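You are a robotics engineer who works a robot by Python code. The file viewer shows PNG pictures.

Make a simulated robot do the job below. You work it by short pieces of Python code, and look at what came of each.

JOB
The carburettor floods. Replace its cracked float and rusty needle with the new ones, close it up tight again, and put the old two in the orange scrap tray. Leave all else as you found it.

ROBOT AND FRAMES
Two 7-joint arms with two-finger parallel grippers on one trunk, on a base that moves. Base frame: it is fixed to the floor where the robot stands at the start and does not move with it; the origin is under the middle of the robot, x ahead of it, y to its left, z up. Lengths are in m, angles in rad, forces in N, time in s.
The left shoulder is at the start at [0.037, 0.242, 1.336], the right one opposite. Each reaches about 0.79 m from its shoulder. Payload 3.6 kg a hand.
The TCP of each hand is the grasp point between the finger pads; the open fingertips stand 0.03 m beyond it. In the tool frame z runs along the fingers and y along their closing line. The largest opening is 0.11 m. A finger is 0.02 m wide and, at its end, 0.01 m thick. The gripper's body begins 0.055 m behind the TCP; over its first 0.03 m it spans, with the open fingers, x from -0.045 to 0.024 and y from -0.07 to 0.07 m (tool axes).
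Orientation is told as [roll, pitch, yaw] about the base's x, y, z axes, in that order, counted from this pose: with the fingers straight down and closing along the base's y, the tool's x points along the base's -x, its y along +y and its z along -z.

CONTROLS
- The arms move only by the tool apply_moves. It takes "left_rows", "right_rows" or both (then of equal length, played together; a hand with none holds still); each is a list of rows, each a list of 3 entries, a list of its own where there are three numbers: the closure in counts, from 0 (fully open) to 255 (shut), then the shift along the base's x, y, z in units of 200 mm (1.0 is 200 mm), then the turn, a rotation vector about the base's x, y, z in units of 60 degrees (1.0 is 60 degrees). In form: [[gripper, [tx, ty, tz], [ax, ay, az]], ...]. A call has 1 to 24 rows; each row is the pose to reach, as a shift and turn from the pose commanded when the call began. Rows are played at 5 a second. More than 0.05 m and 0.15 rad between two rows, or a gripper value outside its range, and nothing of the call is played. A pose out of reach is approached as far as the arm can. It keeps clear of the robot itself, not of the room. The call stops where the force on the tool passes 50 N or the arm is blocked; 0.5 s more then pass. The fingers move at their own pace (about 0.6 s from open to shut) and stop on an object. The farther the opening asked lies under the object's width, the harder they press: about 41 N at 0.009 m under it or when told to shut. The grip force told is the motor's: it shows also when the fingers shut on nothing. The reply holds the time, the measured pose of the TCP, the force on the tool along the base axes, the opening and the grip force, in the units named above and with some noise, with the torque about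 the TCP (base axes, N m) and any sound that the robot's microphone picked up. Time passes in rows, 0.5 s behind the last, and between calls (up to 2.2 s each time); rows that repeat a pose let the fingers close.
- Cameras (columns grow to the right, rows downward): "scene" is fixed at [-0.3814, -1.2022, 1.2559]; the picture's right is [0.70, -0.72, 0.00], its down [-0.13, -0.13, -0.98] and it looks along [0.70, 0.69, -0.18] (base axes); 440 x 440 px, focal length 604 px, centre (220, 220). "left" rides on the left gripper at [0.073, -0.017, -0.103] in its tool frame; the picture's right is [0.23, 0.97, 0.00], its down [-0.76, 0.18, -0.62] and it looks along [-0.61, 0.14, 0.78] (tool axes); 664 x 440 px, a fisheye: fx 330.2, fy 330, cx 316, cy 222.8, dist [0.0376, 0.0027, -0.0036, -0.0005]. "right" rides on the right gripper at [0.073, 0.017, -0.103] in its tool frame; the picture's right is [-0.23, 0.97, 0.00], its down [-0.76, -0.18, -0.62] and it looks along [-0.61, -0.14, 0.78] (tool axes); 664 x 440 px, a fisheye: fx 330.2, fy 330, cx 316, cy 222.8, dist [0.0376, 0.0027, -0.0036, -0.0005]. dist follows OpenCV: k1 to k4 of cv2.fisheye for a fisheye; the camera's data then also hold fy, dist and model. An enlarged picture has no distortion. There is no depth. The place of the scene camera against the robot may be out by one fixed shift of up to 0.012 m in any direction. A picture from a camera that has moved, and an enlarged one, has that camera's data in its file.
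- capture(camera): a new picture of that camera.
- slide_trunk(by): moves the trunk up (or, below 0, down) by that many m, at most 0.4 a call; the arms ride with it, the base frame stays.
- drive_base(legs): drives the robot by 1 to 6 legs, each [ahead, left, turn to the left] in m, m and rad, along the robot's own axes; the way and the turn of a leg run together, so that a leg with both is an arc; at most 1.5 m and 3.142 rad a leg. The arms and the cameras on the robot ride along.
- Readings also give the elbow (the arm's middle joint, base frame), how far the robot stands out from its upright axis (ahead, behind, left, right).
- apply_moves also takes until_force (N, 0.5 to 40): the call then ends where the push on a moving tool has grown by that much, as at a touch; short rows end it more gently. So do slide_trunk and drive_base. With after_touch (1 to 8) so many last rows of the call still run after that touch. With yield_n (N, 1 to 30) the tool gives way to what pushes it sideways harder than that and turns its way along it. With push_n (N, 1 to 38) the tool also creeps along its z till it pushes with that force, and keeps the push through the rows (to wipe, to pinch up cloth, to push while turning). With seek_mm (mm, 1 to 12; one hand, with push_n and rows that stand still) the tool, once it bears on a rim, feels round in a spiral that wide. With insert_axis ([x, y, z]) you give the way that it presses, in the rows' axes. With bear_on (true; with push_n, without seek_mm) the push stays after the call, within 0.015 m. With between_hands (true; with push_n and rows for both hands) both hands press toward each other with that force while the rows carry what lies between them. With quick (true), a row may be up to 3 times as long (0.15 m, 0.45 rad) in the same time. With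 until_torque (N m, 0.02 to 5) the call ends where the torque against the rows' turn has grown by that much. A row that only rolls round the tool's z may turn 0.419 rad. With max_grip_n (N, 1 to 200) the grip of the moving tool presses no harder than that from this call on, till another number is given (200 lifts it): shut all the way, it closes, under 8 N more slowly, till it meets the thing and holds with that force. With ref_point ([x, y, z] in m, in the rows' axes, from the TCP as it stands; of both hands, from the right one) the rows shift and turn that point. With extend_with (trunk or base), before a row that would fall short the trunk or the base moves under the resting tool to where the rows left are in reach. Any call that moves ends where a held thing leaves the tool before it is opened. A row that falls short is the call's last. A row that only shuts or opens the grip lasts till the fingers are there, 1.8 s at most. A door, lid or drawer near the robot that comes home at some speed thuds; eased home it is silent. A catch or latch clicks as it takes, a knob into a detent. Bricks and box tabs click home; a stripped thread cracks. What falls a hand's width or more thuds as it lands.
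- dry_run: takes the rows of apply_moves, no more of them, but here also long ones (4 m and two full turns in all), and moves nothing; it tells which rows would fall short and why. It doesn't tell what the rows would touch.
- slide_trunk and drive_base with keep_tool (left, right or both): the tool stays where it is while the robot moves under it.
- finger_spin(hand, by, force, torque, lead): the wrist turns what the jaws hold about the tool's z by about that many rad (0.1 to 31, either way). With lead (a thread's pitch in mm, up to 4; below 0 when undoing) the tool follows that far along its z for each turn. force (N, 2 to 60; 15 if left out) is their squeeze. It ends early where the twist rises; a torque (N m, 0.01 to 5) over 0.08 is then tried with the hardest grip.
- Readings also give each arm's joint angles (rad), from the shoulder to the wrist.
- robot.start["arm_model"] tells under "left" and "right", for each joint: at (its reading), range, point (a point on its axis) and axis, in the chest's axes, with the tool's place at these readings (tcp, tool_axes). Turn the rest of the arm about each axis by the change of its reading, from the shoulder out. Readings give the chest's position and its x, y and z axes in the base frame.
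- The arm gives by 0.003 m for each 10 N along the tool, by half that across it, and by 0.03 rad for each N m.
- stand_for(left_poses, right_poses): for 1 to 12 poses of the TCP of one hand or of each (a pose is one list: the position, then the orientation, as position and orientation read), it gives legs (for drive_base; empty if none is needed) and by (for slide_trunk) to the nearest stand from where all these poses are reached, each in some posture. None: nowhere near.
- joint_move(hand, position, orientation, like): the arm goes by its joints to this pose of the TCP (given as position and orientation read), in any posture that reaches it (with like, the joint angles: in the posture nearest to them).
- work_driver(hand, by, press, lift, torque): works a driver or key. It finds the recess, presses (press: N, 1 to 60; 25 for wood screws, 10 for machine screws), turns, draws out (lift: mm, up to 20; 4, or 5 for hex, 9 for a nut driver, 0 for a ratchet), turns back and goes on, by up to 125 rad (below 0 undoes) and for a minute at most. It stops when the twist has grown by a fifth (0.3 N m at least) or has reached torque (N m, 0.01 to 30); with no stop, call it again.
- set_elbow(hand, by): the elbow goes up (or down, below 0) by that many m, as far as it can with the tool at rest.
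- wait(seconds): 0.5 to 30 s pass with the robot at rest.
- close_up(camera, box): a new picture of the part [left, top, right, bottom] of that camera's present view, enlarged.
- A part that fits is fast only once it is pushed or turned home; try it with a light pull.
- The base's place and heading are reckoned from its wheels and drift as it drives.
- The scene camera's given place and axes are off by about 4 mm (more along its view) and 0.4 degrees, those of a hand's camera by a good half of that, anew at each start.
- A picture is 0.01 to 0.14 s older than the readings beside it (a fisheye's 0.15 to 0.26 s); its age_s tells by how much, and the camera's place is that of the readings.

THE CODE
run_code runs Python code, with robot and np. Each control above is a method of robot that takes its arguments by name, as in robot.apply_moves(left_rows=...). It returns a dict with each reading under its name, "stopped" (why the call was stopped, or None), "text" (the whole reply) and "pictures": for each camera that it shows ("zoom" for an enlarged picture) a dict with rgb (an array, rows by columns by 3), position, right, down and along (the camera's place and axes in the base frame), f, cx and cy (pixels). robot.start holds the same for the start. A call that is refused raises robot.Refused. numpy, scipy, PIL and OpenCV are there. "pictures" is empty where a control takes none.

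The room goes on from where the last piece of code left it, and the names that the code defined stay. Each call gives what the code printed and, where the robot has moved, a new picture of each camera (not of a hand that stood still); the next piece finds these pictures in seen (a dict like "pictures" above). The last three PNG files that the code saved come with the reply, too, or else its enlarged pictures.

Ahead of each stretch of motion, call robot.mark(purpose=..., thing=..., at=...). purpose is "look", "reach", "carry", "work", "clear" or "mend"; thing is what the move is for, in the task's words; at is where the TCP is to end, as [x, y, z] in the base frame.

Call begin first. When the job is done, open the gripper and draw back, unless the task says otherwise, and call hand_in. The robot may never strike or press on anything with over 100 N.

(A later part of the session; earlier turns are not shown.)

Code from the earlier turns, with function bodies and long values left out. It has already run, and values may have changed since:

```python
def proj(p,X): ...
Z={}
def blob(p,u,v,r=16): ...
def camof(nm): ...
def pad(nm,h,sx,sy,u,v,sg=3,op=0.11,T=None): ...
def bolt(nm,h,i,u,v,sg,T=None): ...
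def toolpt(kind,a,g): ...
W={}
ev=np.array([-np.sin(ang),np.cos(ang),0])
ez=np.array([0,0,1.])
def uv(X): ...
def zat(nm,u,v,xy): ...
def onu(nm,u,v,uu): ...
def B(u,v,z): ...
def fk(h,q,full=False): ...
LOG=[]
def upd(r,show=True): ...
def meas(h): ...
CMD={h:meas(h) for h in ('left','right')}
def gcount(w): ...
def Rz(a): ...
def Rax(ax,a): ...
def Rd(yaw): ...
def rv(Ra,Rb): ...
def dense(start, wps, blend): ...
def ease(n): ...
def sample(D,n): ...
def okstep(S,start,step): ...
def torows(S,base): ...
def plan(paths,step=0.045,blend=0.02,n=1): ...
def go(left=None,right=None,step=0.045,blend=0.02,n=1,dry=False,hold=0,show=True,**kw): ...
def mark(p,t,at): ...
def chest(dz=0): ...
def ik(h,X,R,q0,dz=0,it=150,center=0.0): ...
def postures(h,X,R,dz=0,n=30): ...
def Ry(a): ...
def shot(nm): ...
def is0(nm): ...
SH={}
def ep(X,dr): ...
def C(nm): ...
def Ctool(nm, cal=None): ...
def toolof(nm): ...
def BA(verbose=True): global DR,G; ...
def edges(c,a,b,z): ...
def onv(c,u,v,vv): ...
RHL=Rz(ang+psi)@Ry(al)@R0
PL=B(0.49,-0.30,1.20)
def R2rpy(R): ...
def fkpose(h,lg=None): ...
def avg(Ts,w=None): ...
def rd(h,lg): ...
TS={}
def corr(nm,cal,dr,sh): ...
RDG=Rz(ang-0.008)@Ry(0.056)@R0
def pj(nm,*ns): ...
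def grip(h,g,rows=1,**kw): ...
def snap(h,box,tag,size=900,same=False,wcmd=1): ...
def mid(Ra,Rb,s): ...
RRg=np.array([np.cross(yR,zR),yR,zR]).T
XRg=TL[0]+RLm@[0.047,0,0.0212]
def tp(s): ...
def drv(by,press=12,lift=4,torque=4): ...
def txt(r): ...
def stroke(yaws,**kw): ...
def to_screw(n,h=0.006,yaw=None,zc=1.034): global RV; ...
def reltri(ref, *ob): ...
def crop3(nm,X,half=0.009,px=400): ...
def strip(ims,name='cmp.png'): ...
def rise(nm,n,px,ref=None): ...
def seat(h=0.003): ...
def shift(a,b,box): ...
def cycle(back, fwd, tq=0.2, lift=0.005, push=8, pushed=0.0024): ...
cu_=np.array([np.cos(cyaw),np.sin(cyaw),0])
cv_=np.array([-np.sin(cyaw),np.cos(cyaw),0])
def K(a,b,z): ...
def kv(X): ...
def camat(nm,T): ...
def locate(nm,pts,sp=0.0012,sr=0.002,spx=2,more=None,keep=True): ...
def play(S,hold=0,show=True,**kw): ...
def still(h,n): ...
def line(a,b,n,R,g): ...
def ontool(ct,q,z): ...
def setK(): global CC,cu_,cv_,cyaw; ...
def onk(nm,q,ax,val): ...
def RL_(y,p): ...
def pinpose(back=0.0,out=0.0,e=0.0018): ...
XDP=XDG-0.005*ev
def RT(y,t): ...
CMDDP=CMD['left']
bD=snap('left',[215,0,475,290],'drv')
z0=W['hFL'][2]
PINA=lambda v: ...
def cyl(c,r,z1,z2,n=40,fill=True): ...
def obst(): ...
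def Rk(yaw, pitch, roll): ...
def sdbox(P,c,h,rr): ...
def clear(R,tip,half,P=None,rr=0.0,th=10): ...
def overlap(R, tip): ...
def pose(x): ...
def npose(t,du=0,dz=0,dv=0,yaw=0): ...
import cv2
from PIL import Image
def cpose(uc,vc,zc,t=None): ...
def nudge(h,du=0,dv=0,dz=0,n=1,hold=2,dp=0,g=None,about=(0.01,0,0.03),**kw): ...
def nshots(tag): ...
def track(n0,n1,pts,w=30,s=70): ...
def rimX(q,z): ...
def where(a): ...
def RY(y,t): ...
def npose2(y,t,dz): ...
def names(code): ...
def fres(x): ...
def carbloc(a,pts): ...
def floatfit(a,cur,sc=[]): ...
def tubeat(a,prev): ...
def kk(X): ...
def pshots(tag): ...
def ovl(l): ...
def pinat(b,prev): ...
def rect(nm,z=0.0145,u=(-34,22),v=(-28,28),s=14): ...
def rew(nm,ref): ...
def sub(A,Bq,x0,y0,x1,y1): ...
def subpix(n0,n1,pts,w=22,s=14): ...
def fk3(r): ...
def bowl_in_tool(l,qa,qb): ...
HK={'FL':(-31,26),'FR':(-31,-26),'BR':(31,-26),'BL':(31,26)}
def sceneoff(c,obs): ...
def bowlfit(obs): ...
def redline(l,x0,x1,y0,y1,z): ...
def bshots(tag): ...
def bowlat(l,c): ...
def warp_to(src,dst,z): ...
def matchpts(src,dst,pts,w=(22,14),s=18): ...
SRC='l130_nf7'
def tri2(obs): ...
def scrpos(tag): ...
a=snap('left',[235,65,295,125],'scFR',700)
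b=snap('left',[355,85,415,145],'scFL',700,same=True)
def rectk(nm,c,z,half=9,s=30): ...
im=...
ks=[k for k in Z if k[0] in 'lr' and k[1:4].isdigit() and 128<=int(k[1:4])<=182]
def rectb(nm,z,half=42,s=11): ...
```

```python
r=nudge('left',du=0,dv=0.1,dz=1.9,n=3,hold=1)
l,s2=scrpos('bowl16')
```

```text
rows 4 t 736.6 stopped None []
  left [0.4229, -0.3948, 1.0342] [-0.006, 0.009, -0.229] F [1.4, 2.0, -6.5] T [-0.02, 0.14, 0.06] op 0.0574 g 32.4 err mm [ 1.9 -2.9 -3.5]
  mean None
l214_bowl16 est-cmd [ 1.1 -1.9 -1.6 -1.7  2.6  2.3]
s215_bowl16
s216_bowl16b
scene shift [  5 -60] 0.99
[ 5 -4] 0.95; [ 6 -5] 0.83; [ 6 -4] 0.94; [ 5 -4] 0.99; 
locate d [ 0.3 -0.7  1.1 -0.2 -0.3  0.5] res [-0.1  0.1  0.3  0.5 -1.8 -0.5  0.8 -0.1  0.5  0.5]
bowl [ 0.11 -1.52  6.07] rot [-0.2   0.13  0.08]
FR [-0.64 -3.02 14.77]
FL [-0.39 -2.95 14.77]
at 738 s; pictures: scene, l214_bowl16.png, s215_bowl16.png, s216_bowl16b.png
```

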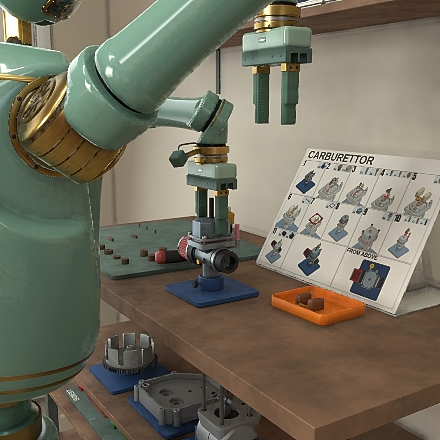

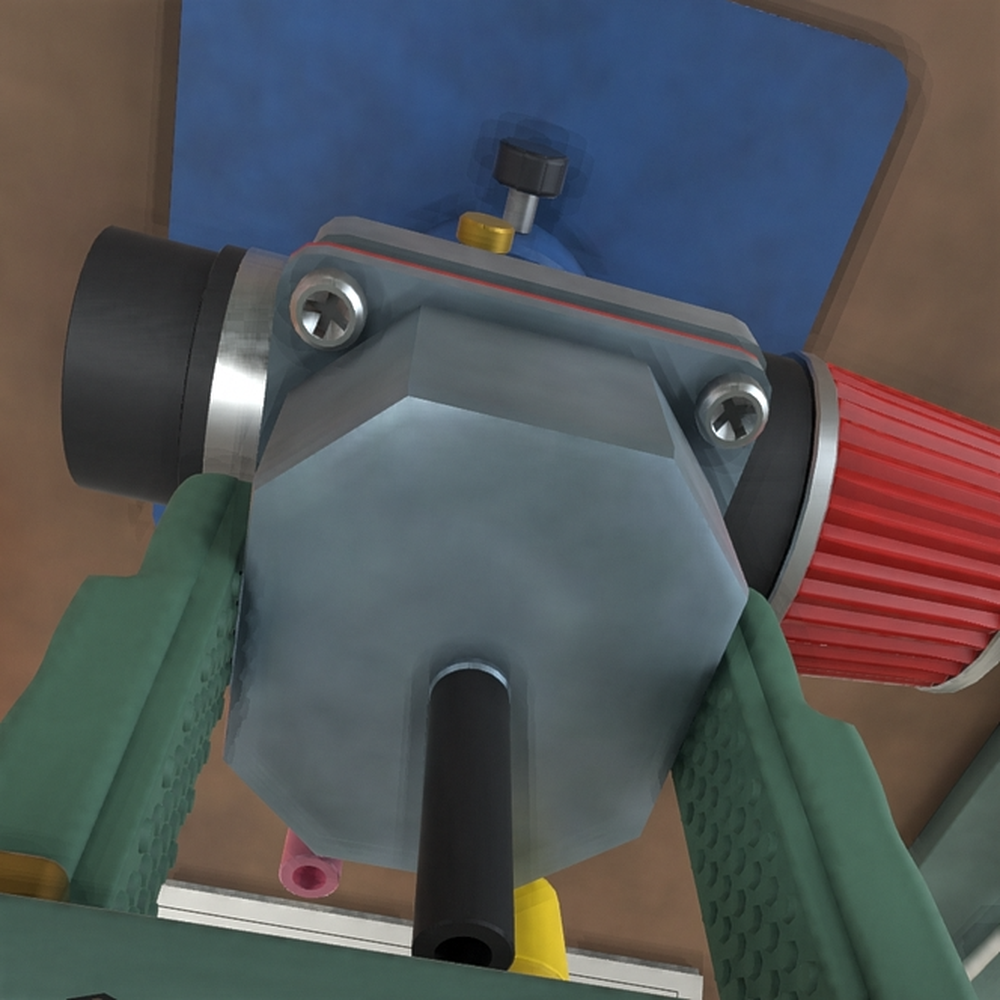

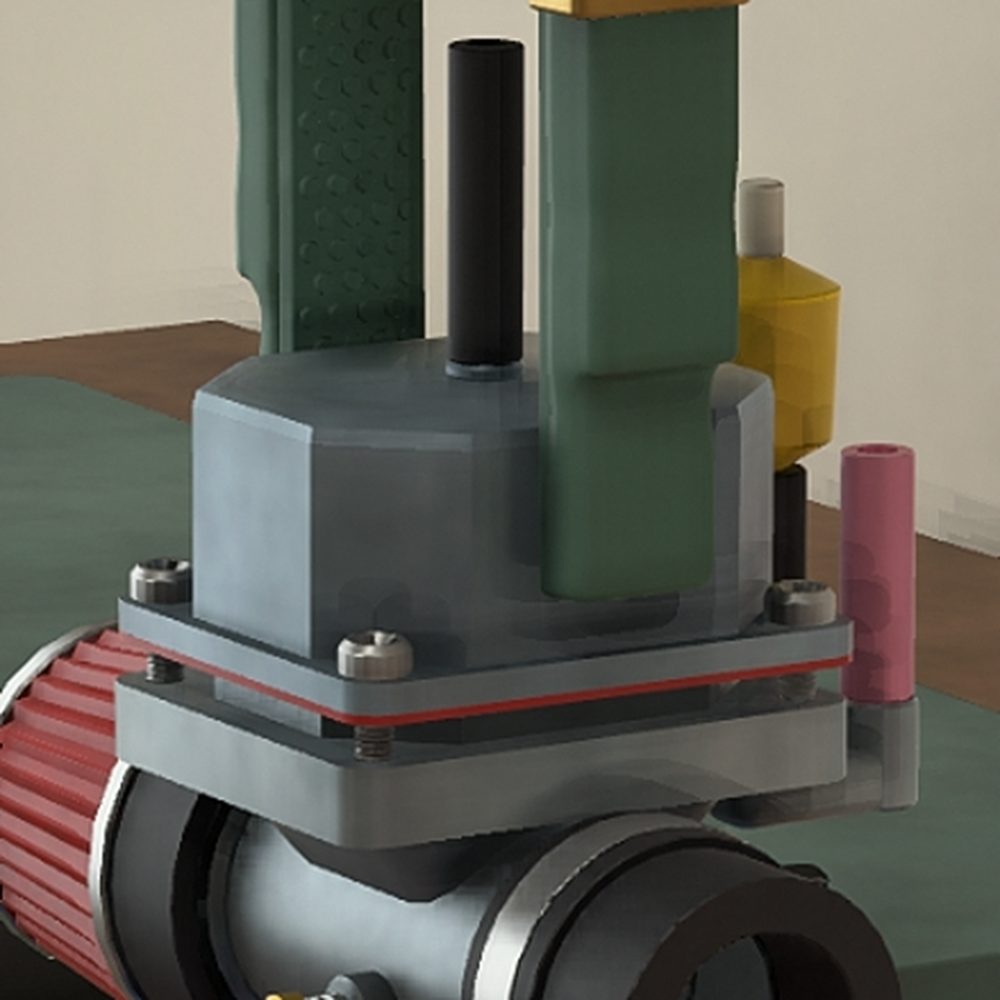

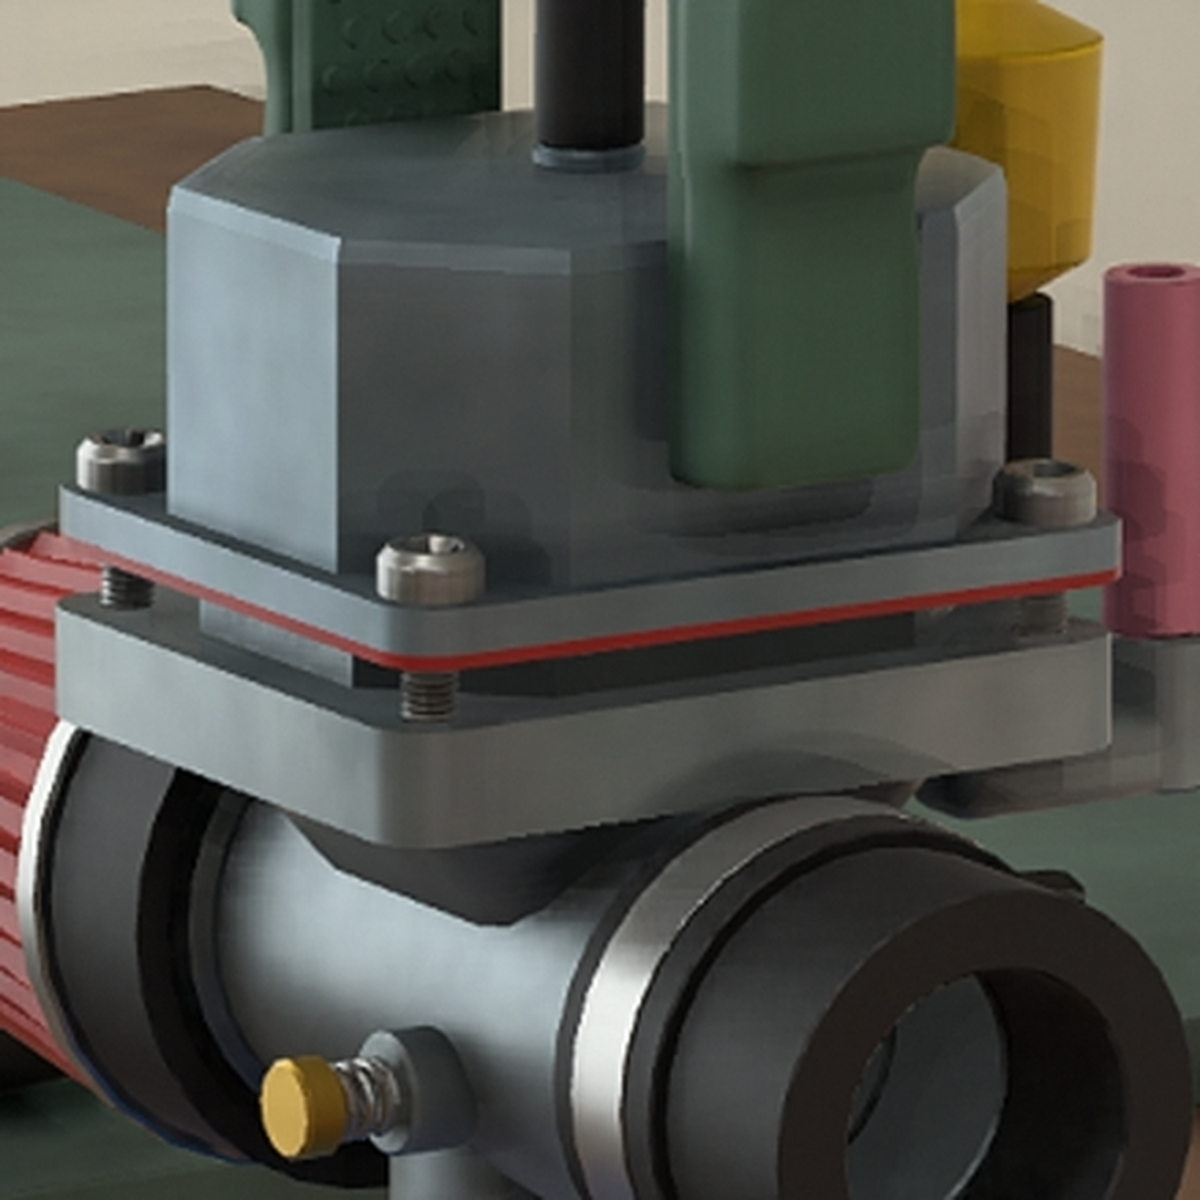

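```python
mark('carry','float bowl',CMD['left'][0]+(0.001*cu_+0.0014*cv_)+[0,0,-0.0065])
Xa,Ra=CMD['left']
r=play({'left':[(Xa+(du*cu_+dv*cv_+dz*ez)/1000,Ra,255) for du,dv,dz in [(0.5,0.7,-0.5),(0.9,1.2,-1.3),(1.0,1.4,-2.2),(1.0,1.4,-2.8)]]},hold=2)
print(txt(r))
l,s2=scrpos('bowl17')
```

```text
rows 6 t 738.9 stopped None []
  left [0.4223, -0.3924, 1.0339] [-0.003, 0.004, -0.229] F [0.0, 0.0, -1.2] T [0.02, 0.01, 0.02] op 0.0574 g 32.2 err mm [ 0.  -1.6 -1. ]
["left joints allow a turn about the tool's z of: [5.585, -1.745]"]
l217_bowl17 est-cmd [ 0.2 -1.6 -0.9 -0.7 -0.7  2.2]
s218_bowl17
s219_bowl17b
scene shift [  0 -33] 0.99
[ 5 -1] 0.96; [ 8 -2] 0.82; [ 7 -1] 0.94; [ 6 -1] 0.99; 
locate d [ 0.1 -0.9  0.6  0.2  0.   0.2] res [ 1.1 -0.2 -0.5  0.6 -1.  -0.5  0.6 -0.3 -0.2  0.3]
bowl [ 0.29 -0.25  3.41] rot [-0.12 -0.03  0.06]
FR [-0.59 -1.74 12.11]
FL [-0.29 -1.7  12.11]
at 739 s; pictures: scene, l217_bowl17.png, s218_bowl17.png, s219_bowl17b.png
```

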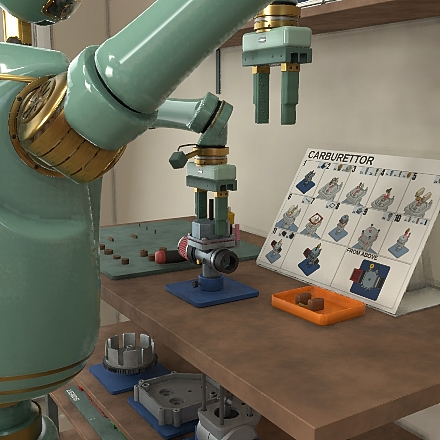

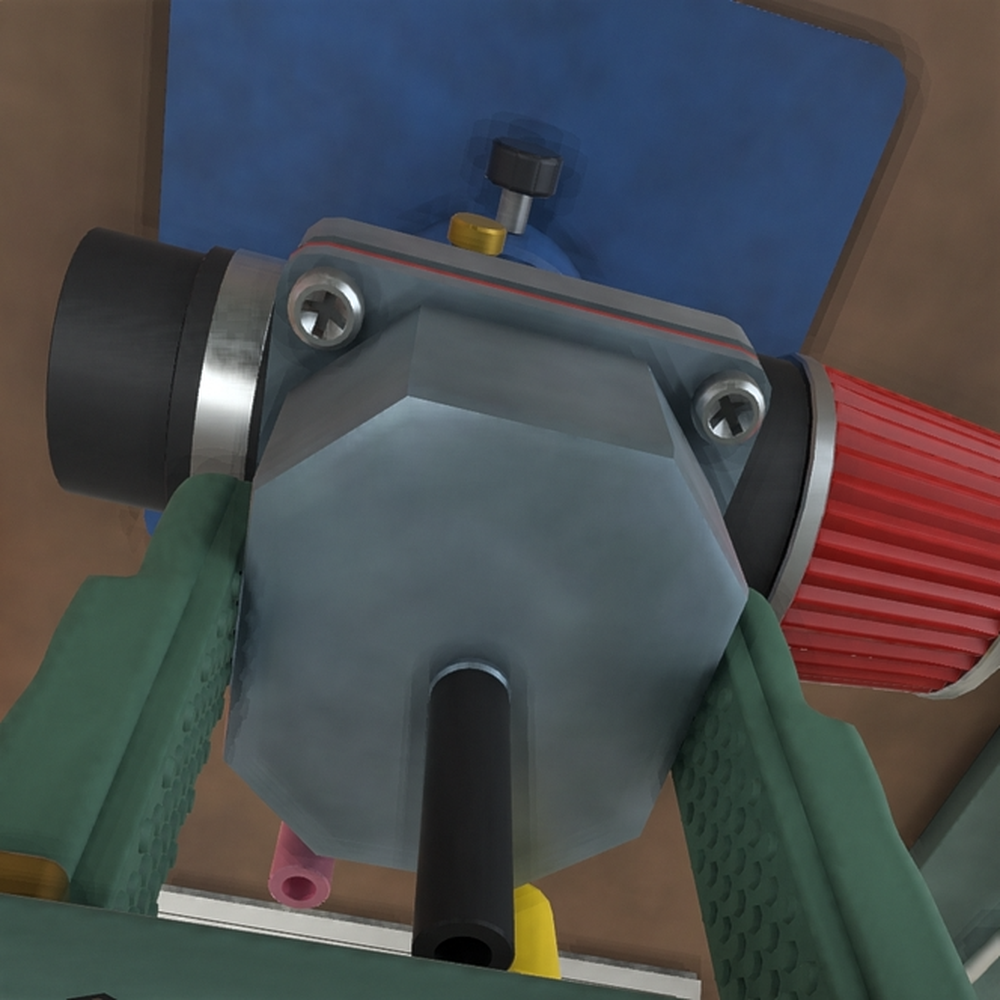

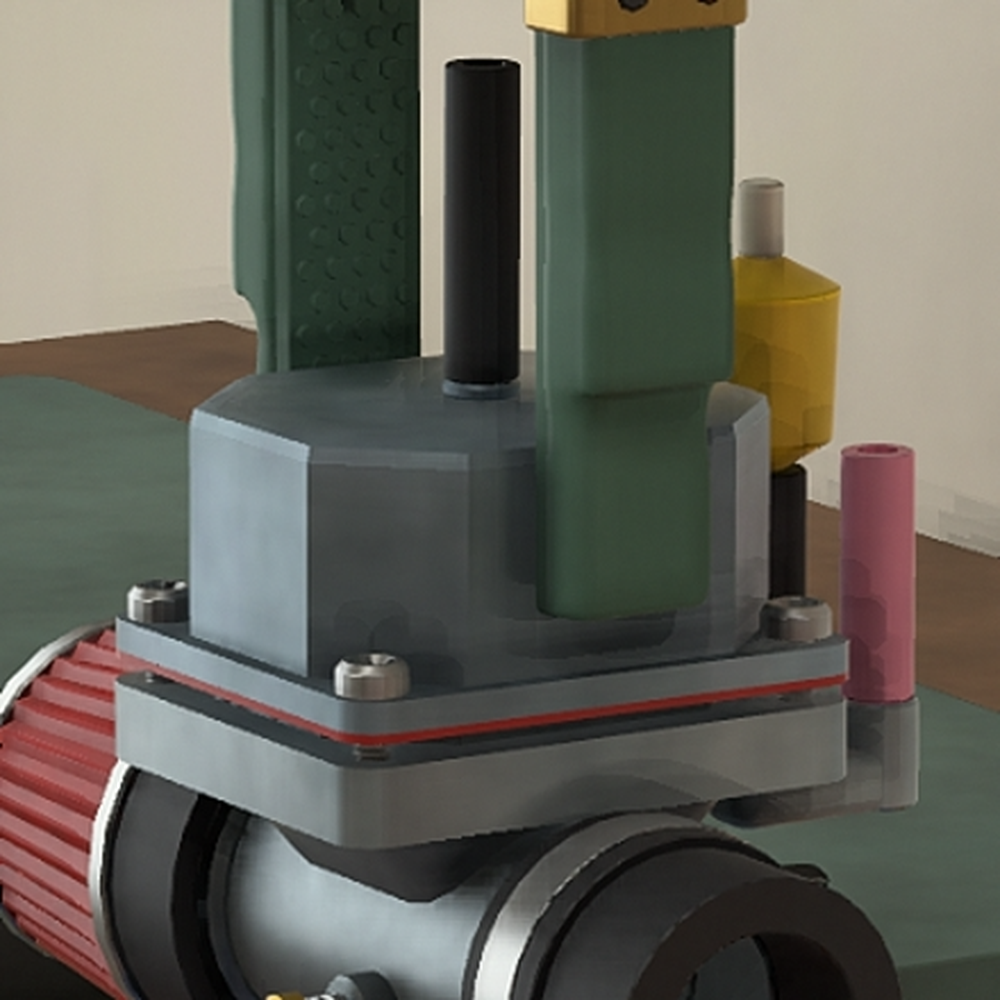

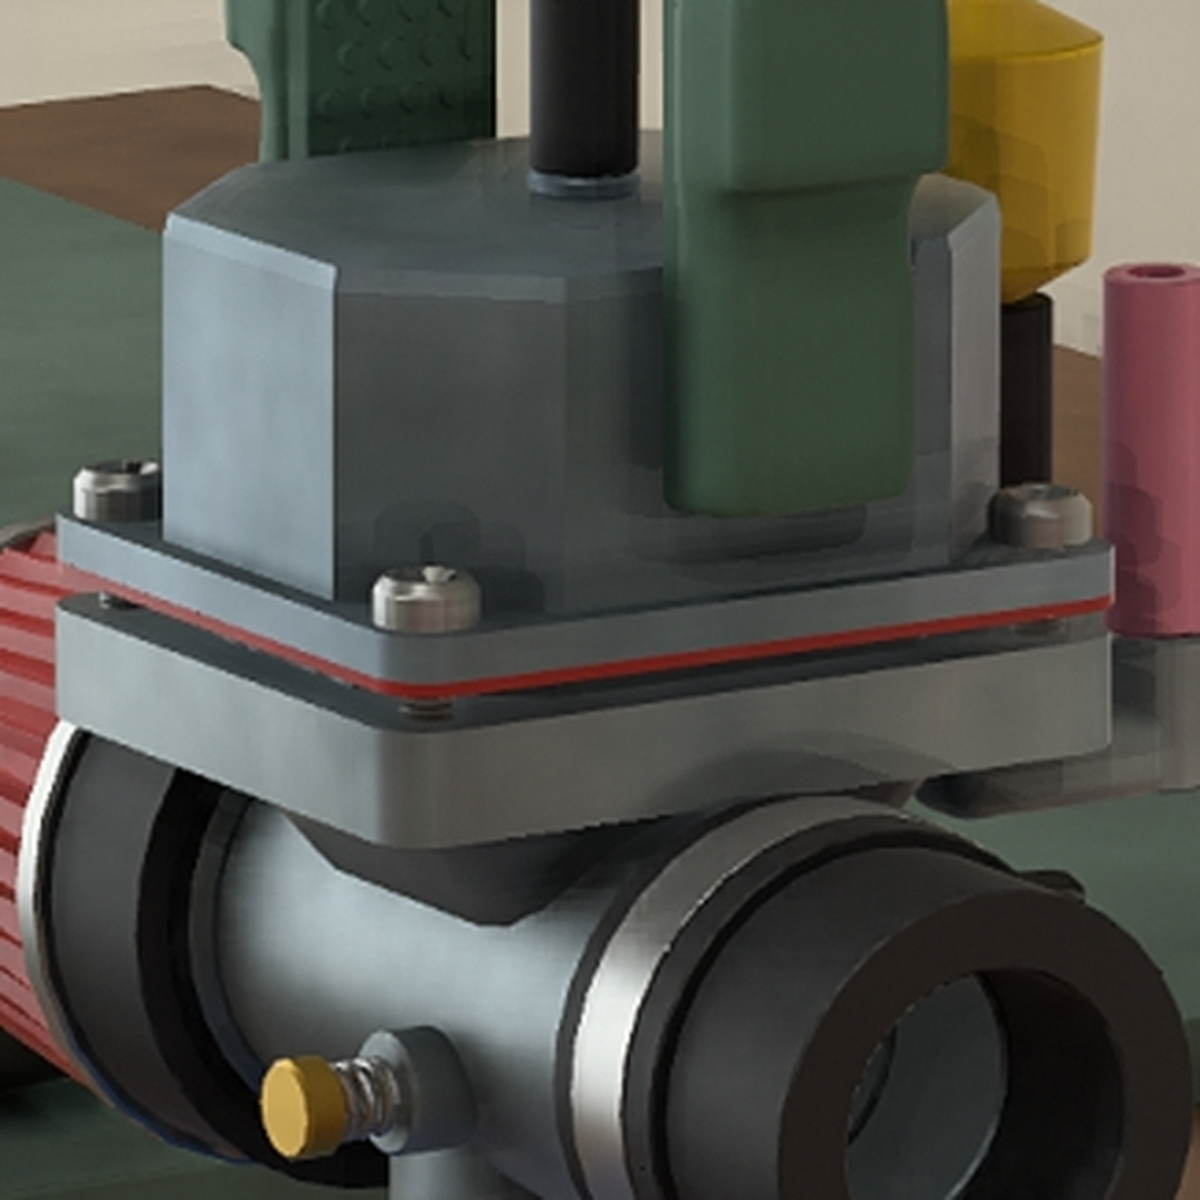

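```python
Xa,Ra=CMD['left']
r=play({'left':[(Xa+(du*cu_+dv*cv_+dz*ez)/1000,Ra,255) for du,dv,dz in [(-0.2,0,-1),(-0.3,0,-2),(-0.3,0,-3),(-0.3,0,-4),(-0.3,0,-5),(-0.3,0,-6)]]},hold=1,until_force=7)
l,s2=scrpos('bowl18')
ref=rew('s_carb',s2); Image.fromarray(np.vstack([ref[400:900],Z[s2]['rgb'][400:900]])).save('cmp2.png')
```

```text
rows 7 t 740.8 stopped stopped in row 7 (left hand): the force on the tool changed by as much as was asked; the commanded pose now lies on the row's line, as far along as the tool got ["stopped in row 7 (left hand): the force on the tool changed by as much as was asked; the commanded pose now lies on the row's line, as far along as the tool got"]
  left [0.4237, -0.3936, 1.0319] [-0.002, -0.002, -0.23] F [-0.3, 0.3, -1.6] T [0.05, 0.05, -0.02] op 0.0574 g 32.4 err mm [0. 0. 0.]
l220_bowl18 est-cmd [-0.2  1.2 -0.2 -0.4 -0.2  0.1]
s221_bowl18
s222_bowl18b
scene shift [-1  0] 1.0
[-2  5] 0.95; [1 4] 0.83; [-2  5] 0.93; [-1  5] 0.99; 
locate d [-0.7  0.2  0.   0.1  0.3  0.9] res [ 0.7 -0.  -1.9  1.5 -0.3  0.3  0.4 -0.4  1.4 -0.3]
bowl [0.69 0.33 0.35] rot [-0.19 -0.32  0.04]
FR [-0.34 -1.1   9.05]
FL [-0.02 -1.13  9.05]
at 741 s; pictures: scene, s221_bowl18.png, s222_bowl18b.png, cmp2.png
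```

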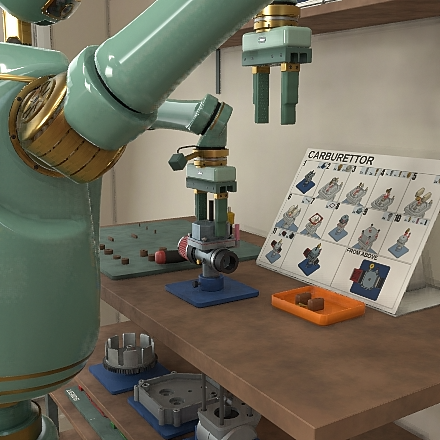

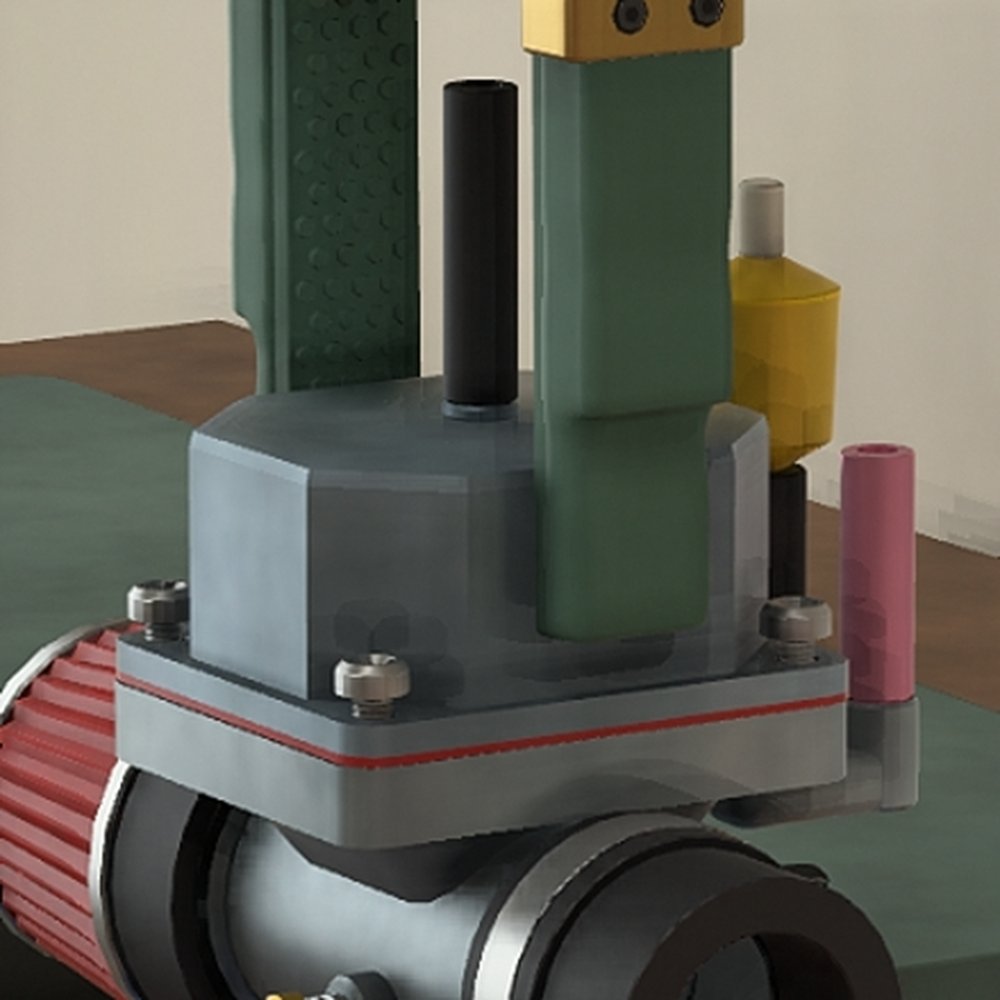

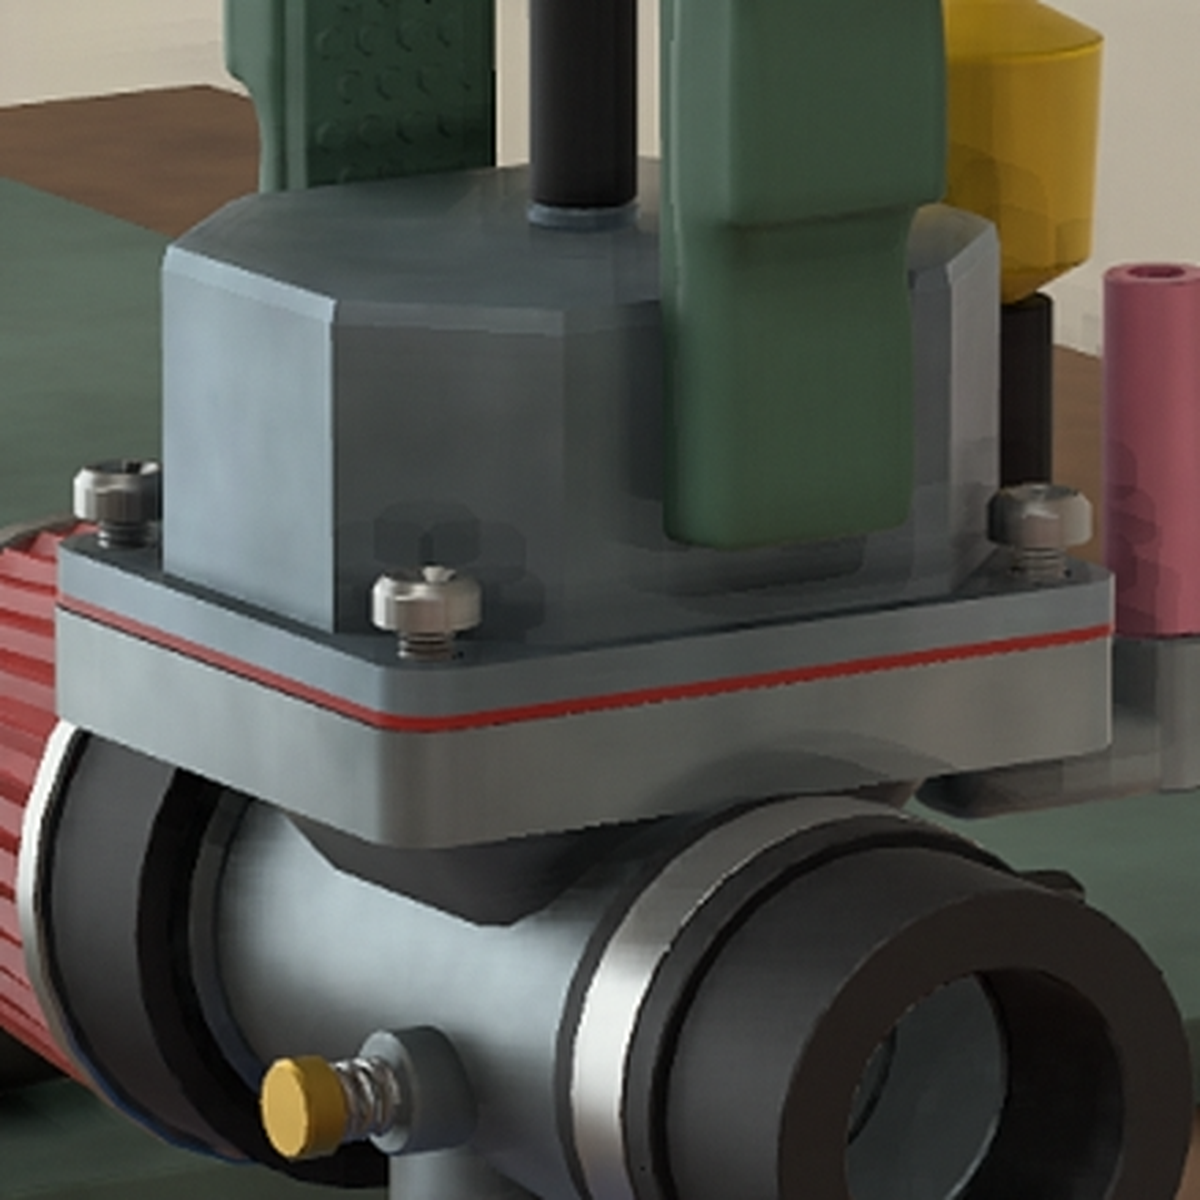

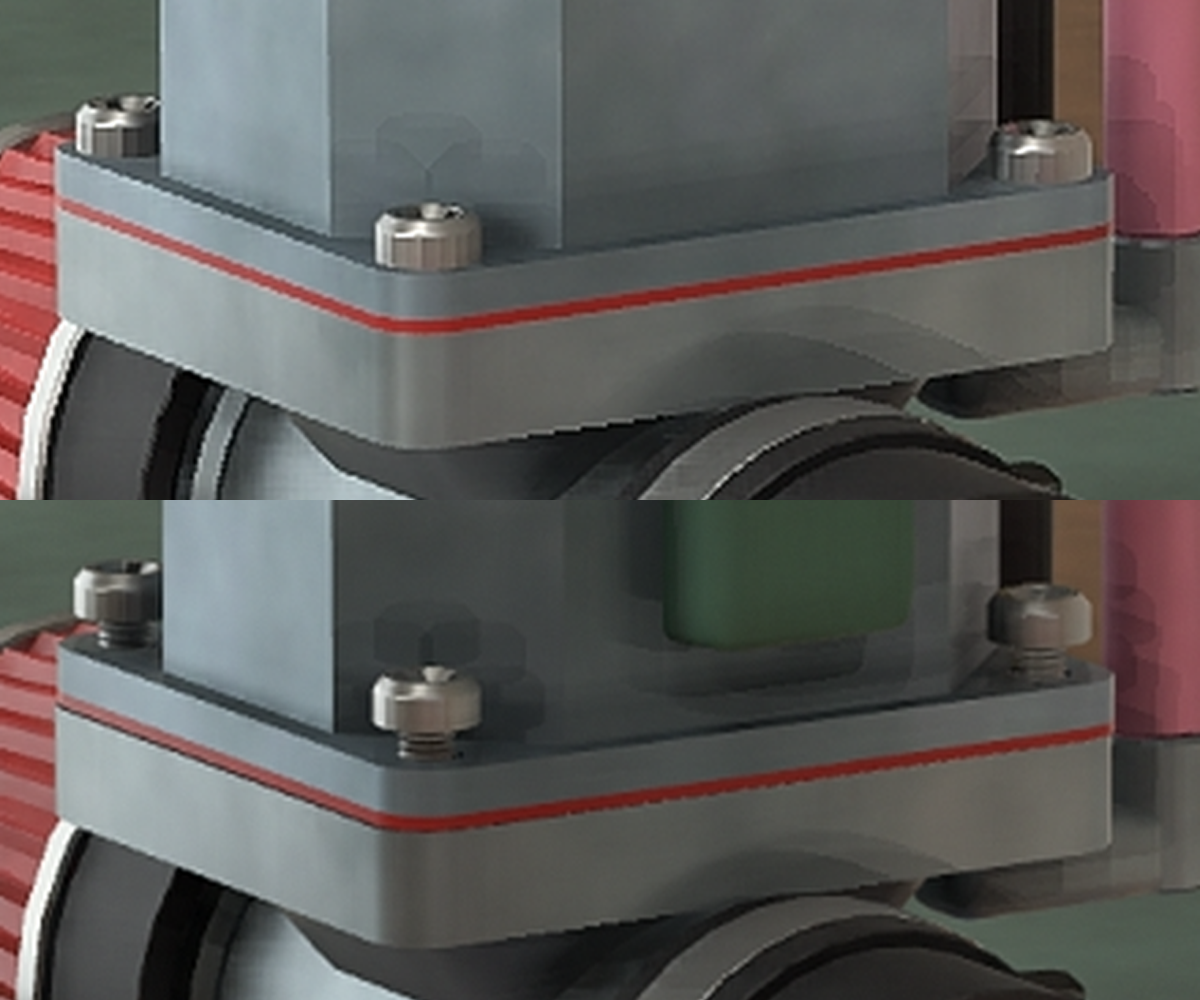

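```python
for L_ in LOG:
    t=L_.get('text','')
    if 'turn' in t and ('driver' in t or 'twist' in t or 'stroke' in t or 'recess' in t or 'torque against' in t or 'torque' in (L_.get('stopped') or '')):
        print(L_.get('time_s'),[l for l in t.split('\n') if not l.startswith(('time_s','left_','right_','trunk','robot x','stands','chest','left joints','right joints'))], L_.get('right_wrist_torque'), L_.get('right_opening'),L_.get('right_grip_force'))
print(PL,XRg,XDP,CMDDP, R2rpy(RRg), R2rpy(RHL))
Image.fromarray(Z[bD]['rgb']).save('ref0.png')
```

```text
172.0 ['turned: -0.07', 'stopped: the grip bears no more twist'] [-0.04, 0.07, -0.04] 0.0297 41.2
172.9 ['stopped in row 2 (right hand): the torque grew by the amount asked; the commanded pose is now the measured one'] [0.04, -0.1, 0.02] 0.031 40.9
408.1 ['stopped in row 7 (right hand): the torque grew by the amount asked; the commanded pose is now the measured one'] [-0.06, 0.11, 0.02] 0.0327 40.6
415.0 ['stopped in row 5 (right hand): the torque grew by the amount asked; the commanded pose is now the measured one'] [-0.04, 0.07, -0.01] 0.0327 40.5
[ 0.3928 -0.4193  1.2   ] [ 0.3714 -0.4635  1.2178] [ 0.54   -0.2054  0.9232] (array([ 0.5402, -0.2055,  0.9247]), array([[-0.9599,  0.2753, -0.0522],
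       [ 0.275 ,  0.9613,  0.0139],
       [ 0.054 , -0.001 , -0.9985]])) [0.7833134182012582, -0.10264227560851458, -0.3400816372062534] [0.0, 0.7853981633974483, 1.1275718038665994]
at 741 s; pictures: ref0.png
```

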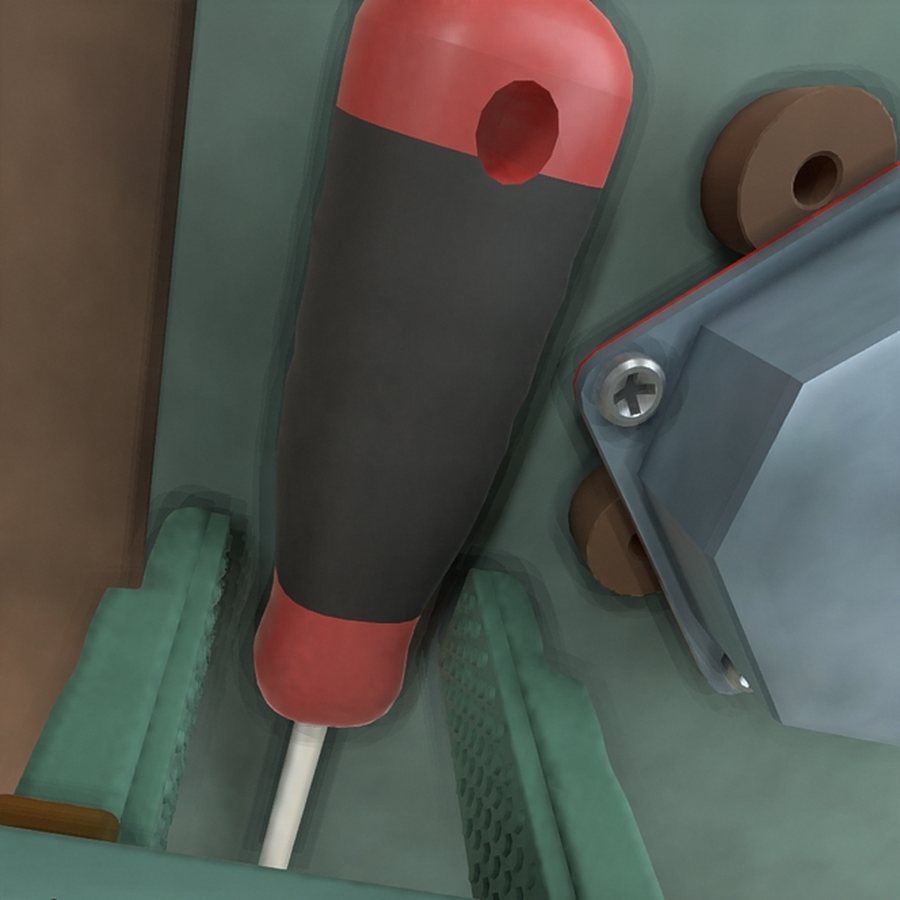

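```python
CMD['left']=(TS[shot(l)][0],CMD['left'][1])
x0,Ra=CMD['left']
mark('clear','float bowl',x0+[0,0,0.08])
r=grip('left',gcount(0.076),rows=2)
XA=B(0.562,-0.085,1.07)
S=plan({'left':[(x0+[0,0,0.082],Ra),(x0+[0,0,0.085]+0.075*ev,Ra,gcount(0.065)),(XA,mid(Ra,RDG,0.8),gcount(0.04))]},step=0.035,blend=0.015)['left']
print([np.round(uv(s_[0]),3).tolist() for s_ in S])
k=max(i for i,s_ in enumerate(S) if uv(s_[0])[1]<-0.25)+1
mark('reach','screwdriver',XDP)
r=play({'left':S},hold=1)
p=proj(C('l220_bowl18'),W['scrBL'])
c_=snap('left',[0,0,150,150],'BL',1000)
s2=snap('scene',[185,228,239,250],'seated',1200)
print(proj(C(c_),W['scrBL']+[0,0,0.0032]),proj(C(c_),W['scrFL']+[0,0,0.0032]))
```

```text
t 741.4 stopped None
  left [0.4228, -0.3921, 1.0308] [-0.002, -0.002, -0.23] F [-0.5, -0.1, 0.7] T [-0.04, -0.02, -0.01] op 0.0752 g 0.0
[[0.512, -0.266, 1.04], [0.512, -0.266, 1.055], [0.512, -0.266, 1.079], [0.512, -0.264, 1.108], [0.512, -0.238, 1.115], [0.512, -0.207, 1.116], [0.519, -0.178, 1.111], [0.531, -0.151, 1.099], [0.543, -0.125, 1.087], [0.553, -0.105, 1.079], [0.559, -0.092, 1.073], [0.562, -0.085, 1.07]]
rows 13 t 744.5 stopped None []
  left [0.5202, -0.2305, 1.0697] [-0.003, 0.04, -0.266] F [0.6, -0.2, -0.6] T [0.02, -0.02, 0.03] op 0.0395 g 0.0 err mm [ 0.9  0.6 -0.3]
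l223_BL est-cmd [-0.4  0.9 -0.5 -3.6 -2.9  3.5]
s224_seated
[601.1001 812.8926] [491.5987 481.4083]
at 745 s; pictures: scene, left, l223_BL.png, s224_seated.png
```

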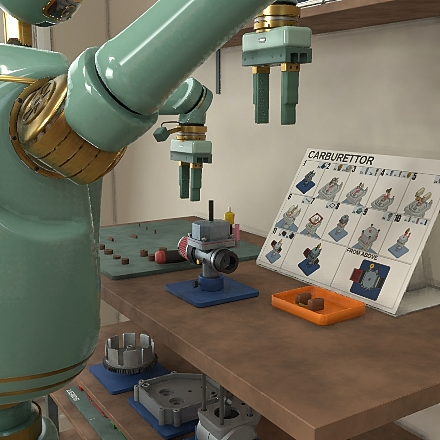

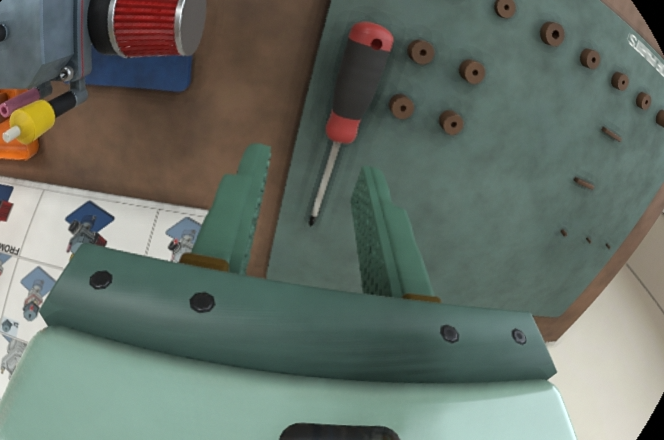

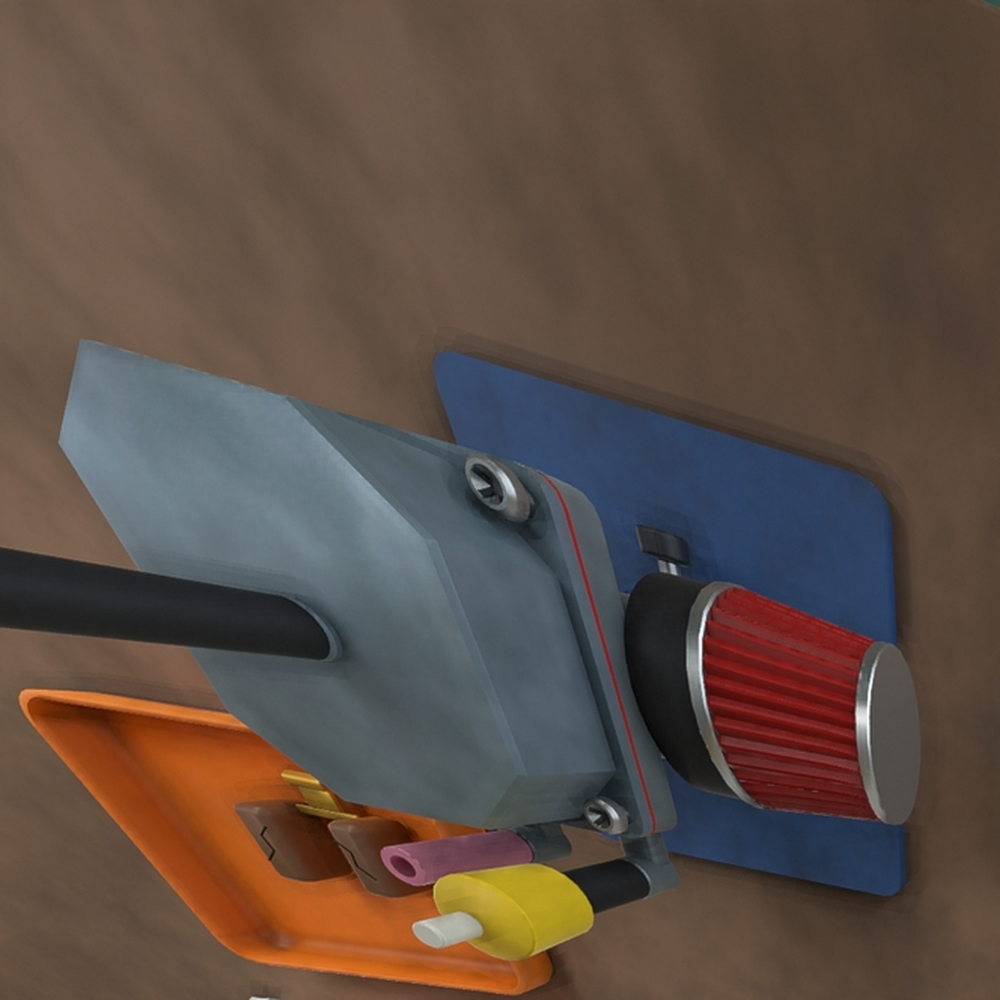

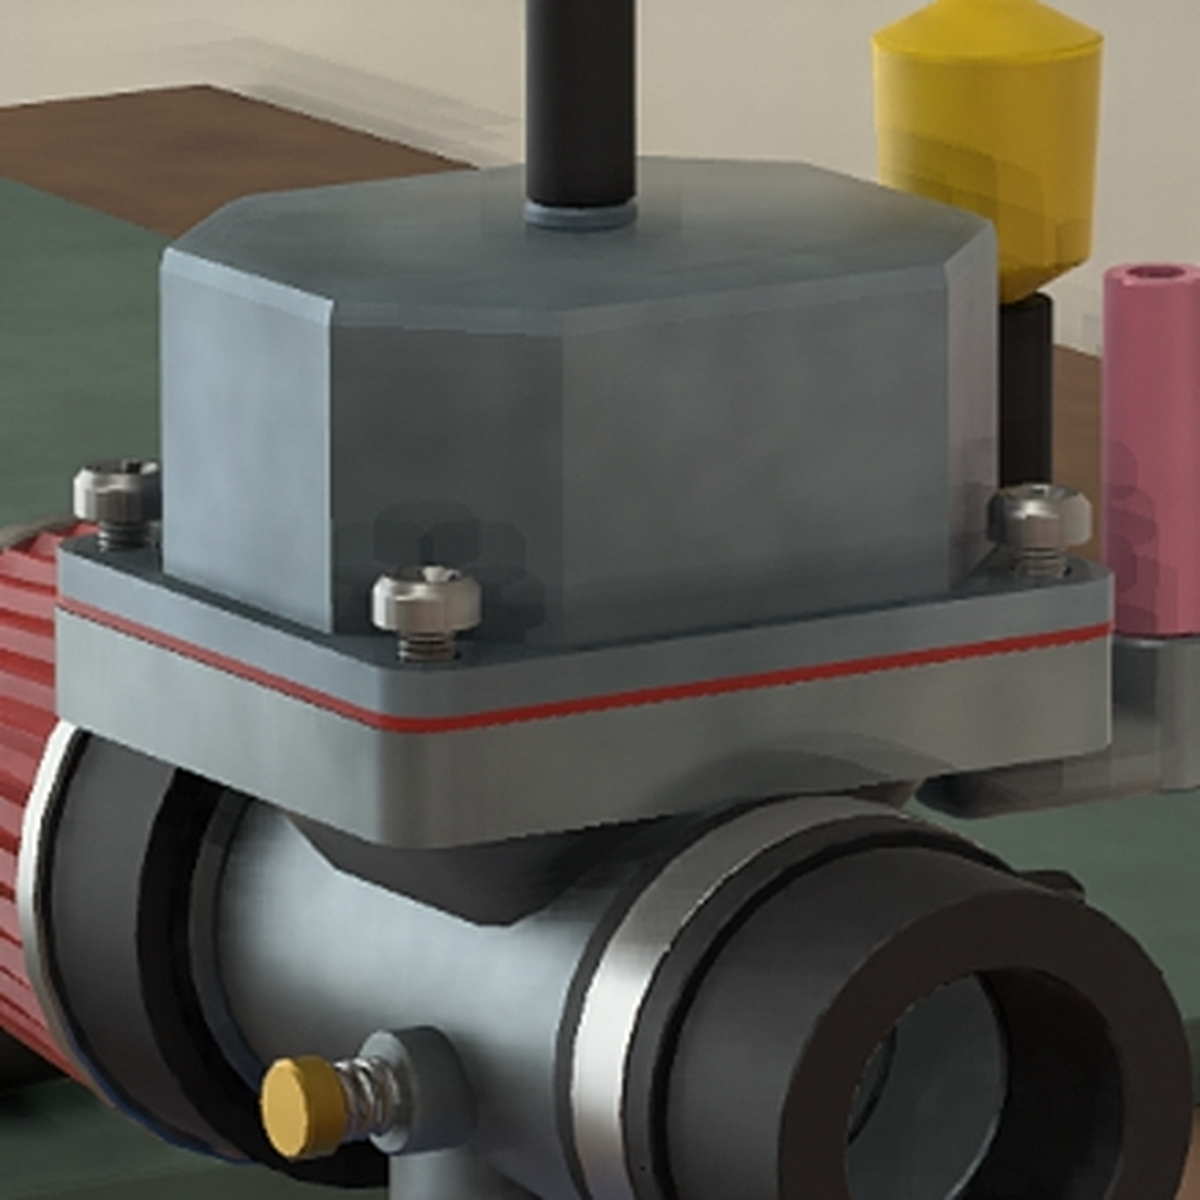

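```python
Xg=CMDDP[0]+[0,0,-0.0002]
r=go(left=[(Xg+[0,0,0.055],RDG),(Xg,RDG)],step=0.028,blend=0.02,hold=1)
b=snap('left',[215,0,475,290],'drv')
Image.fromarray(np.hstack([Z[bD]['rgb'],Z[b]['rgb']])).resize((1400,700)).save('cmp.png')
print(np.round((TS[shot(b)][0]-TS[shot(bD)][0])*1000,1),np.round(np.degrees(rv(TS[shot(bD)][1],TS[shot(b)][1])),2))
```

```text
rows 10 t 746.7 stopped None
["left joints allow a turn about the tool's z of: [4.712, -1.745]"]
  left [0.5392, -0.2058, 0.9234] [-0.004, 0.058, -0.272] F [0.5, 0.0, 0.1] T [-0.01, 0.01, 0.0] op 0.0395 g 0.1 err mm [-1.  -0.3 -1.1]
l225_drv est-cmd [-1.2  0.3 -1.4 -4.1  2.8  4. ]
[-0.5 -0.8 -1.2] [-0.18  0.23  0.34]
at 747 s; pictures: scene, left, l225_drv.png, cmp.png
```

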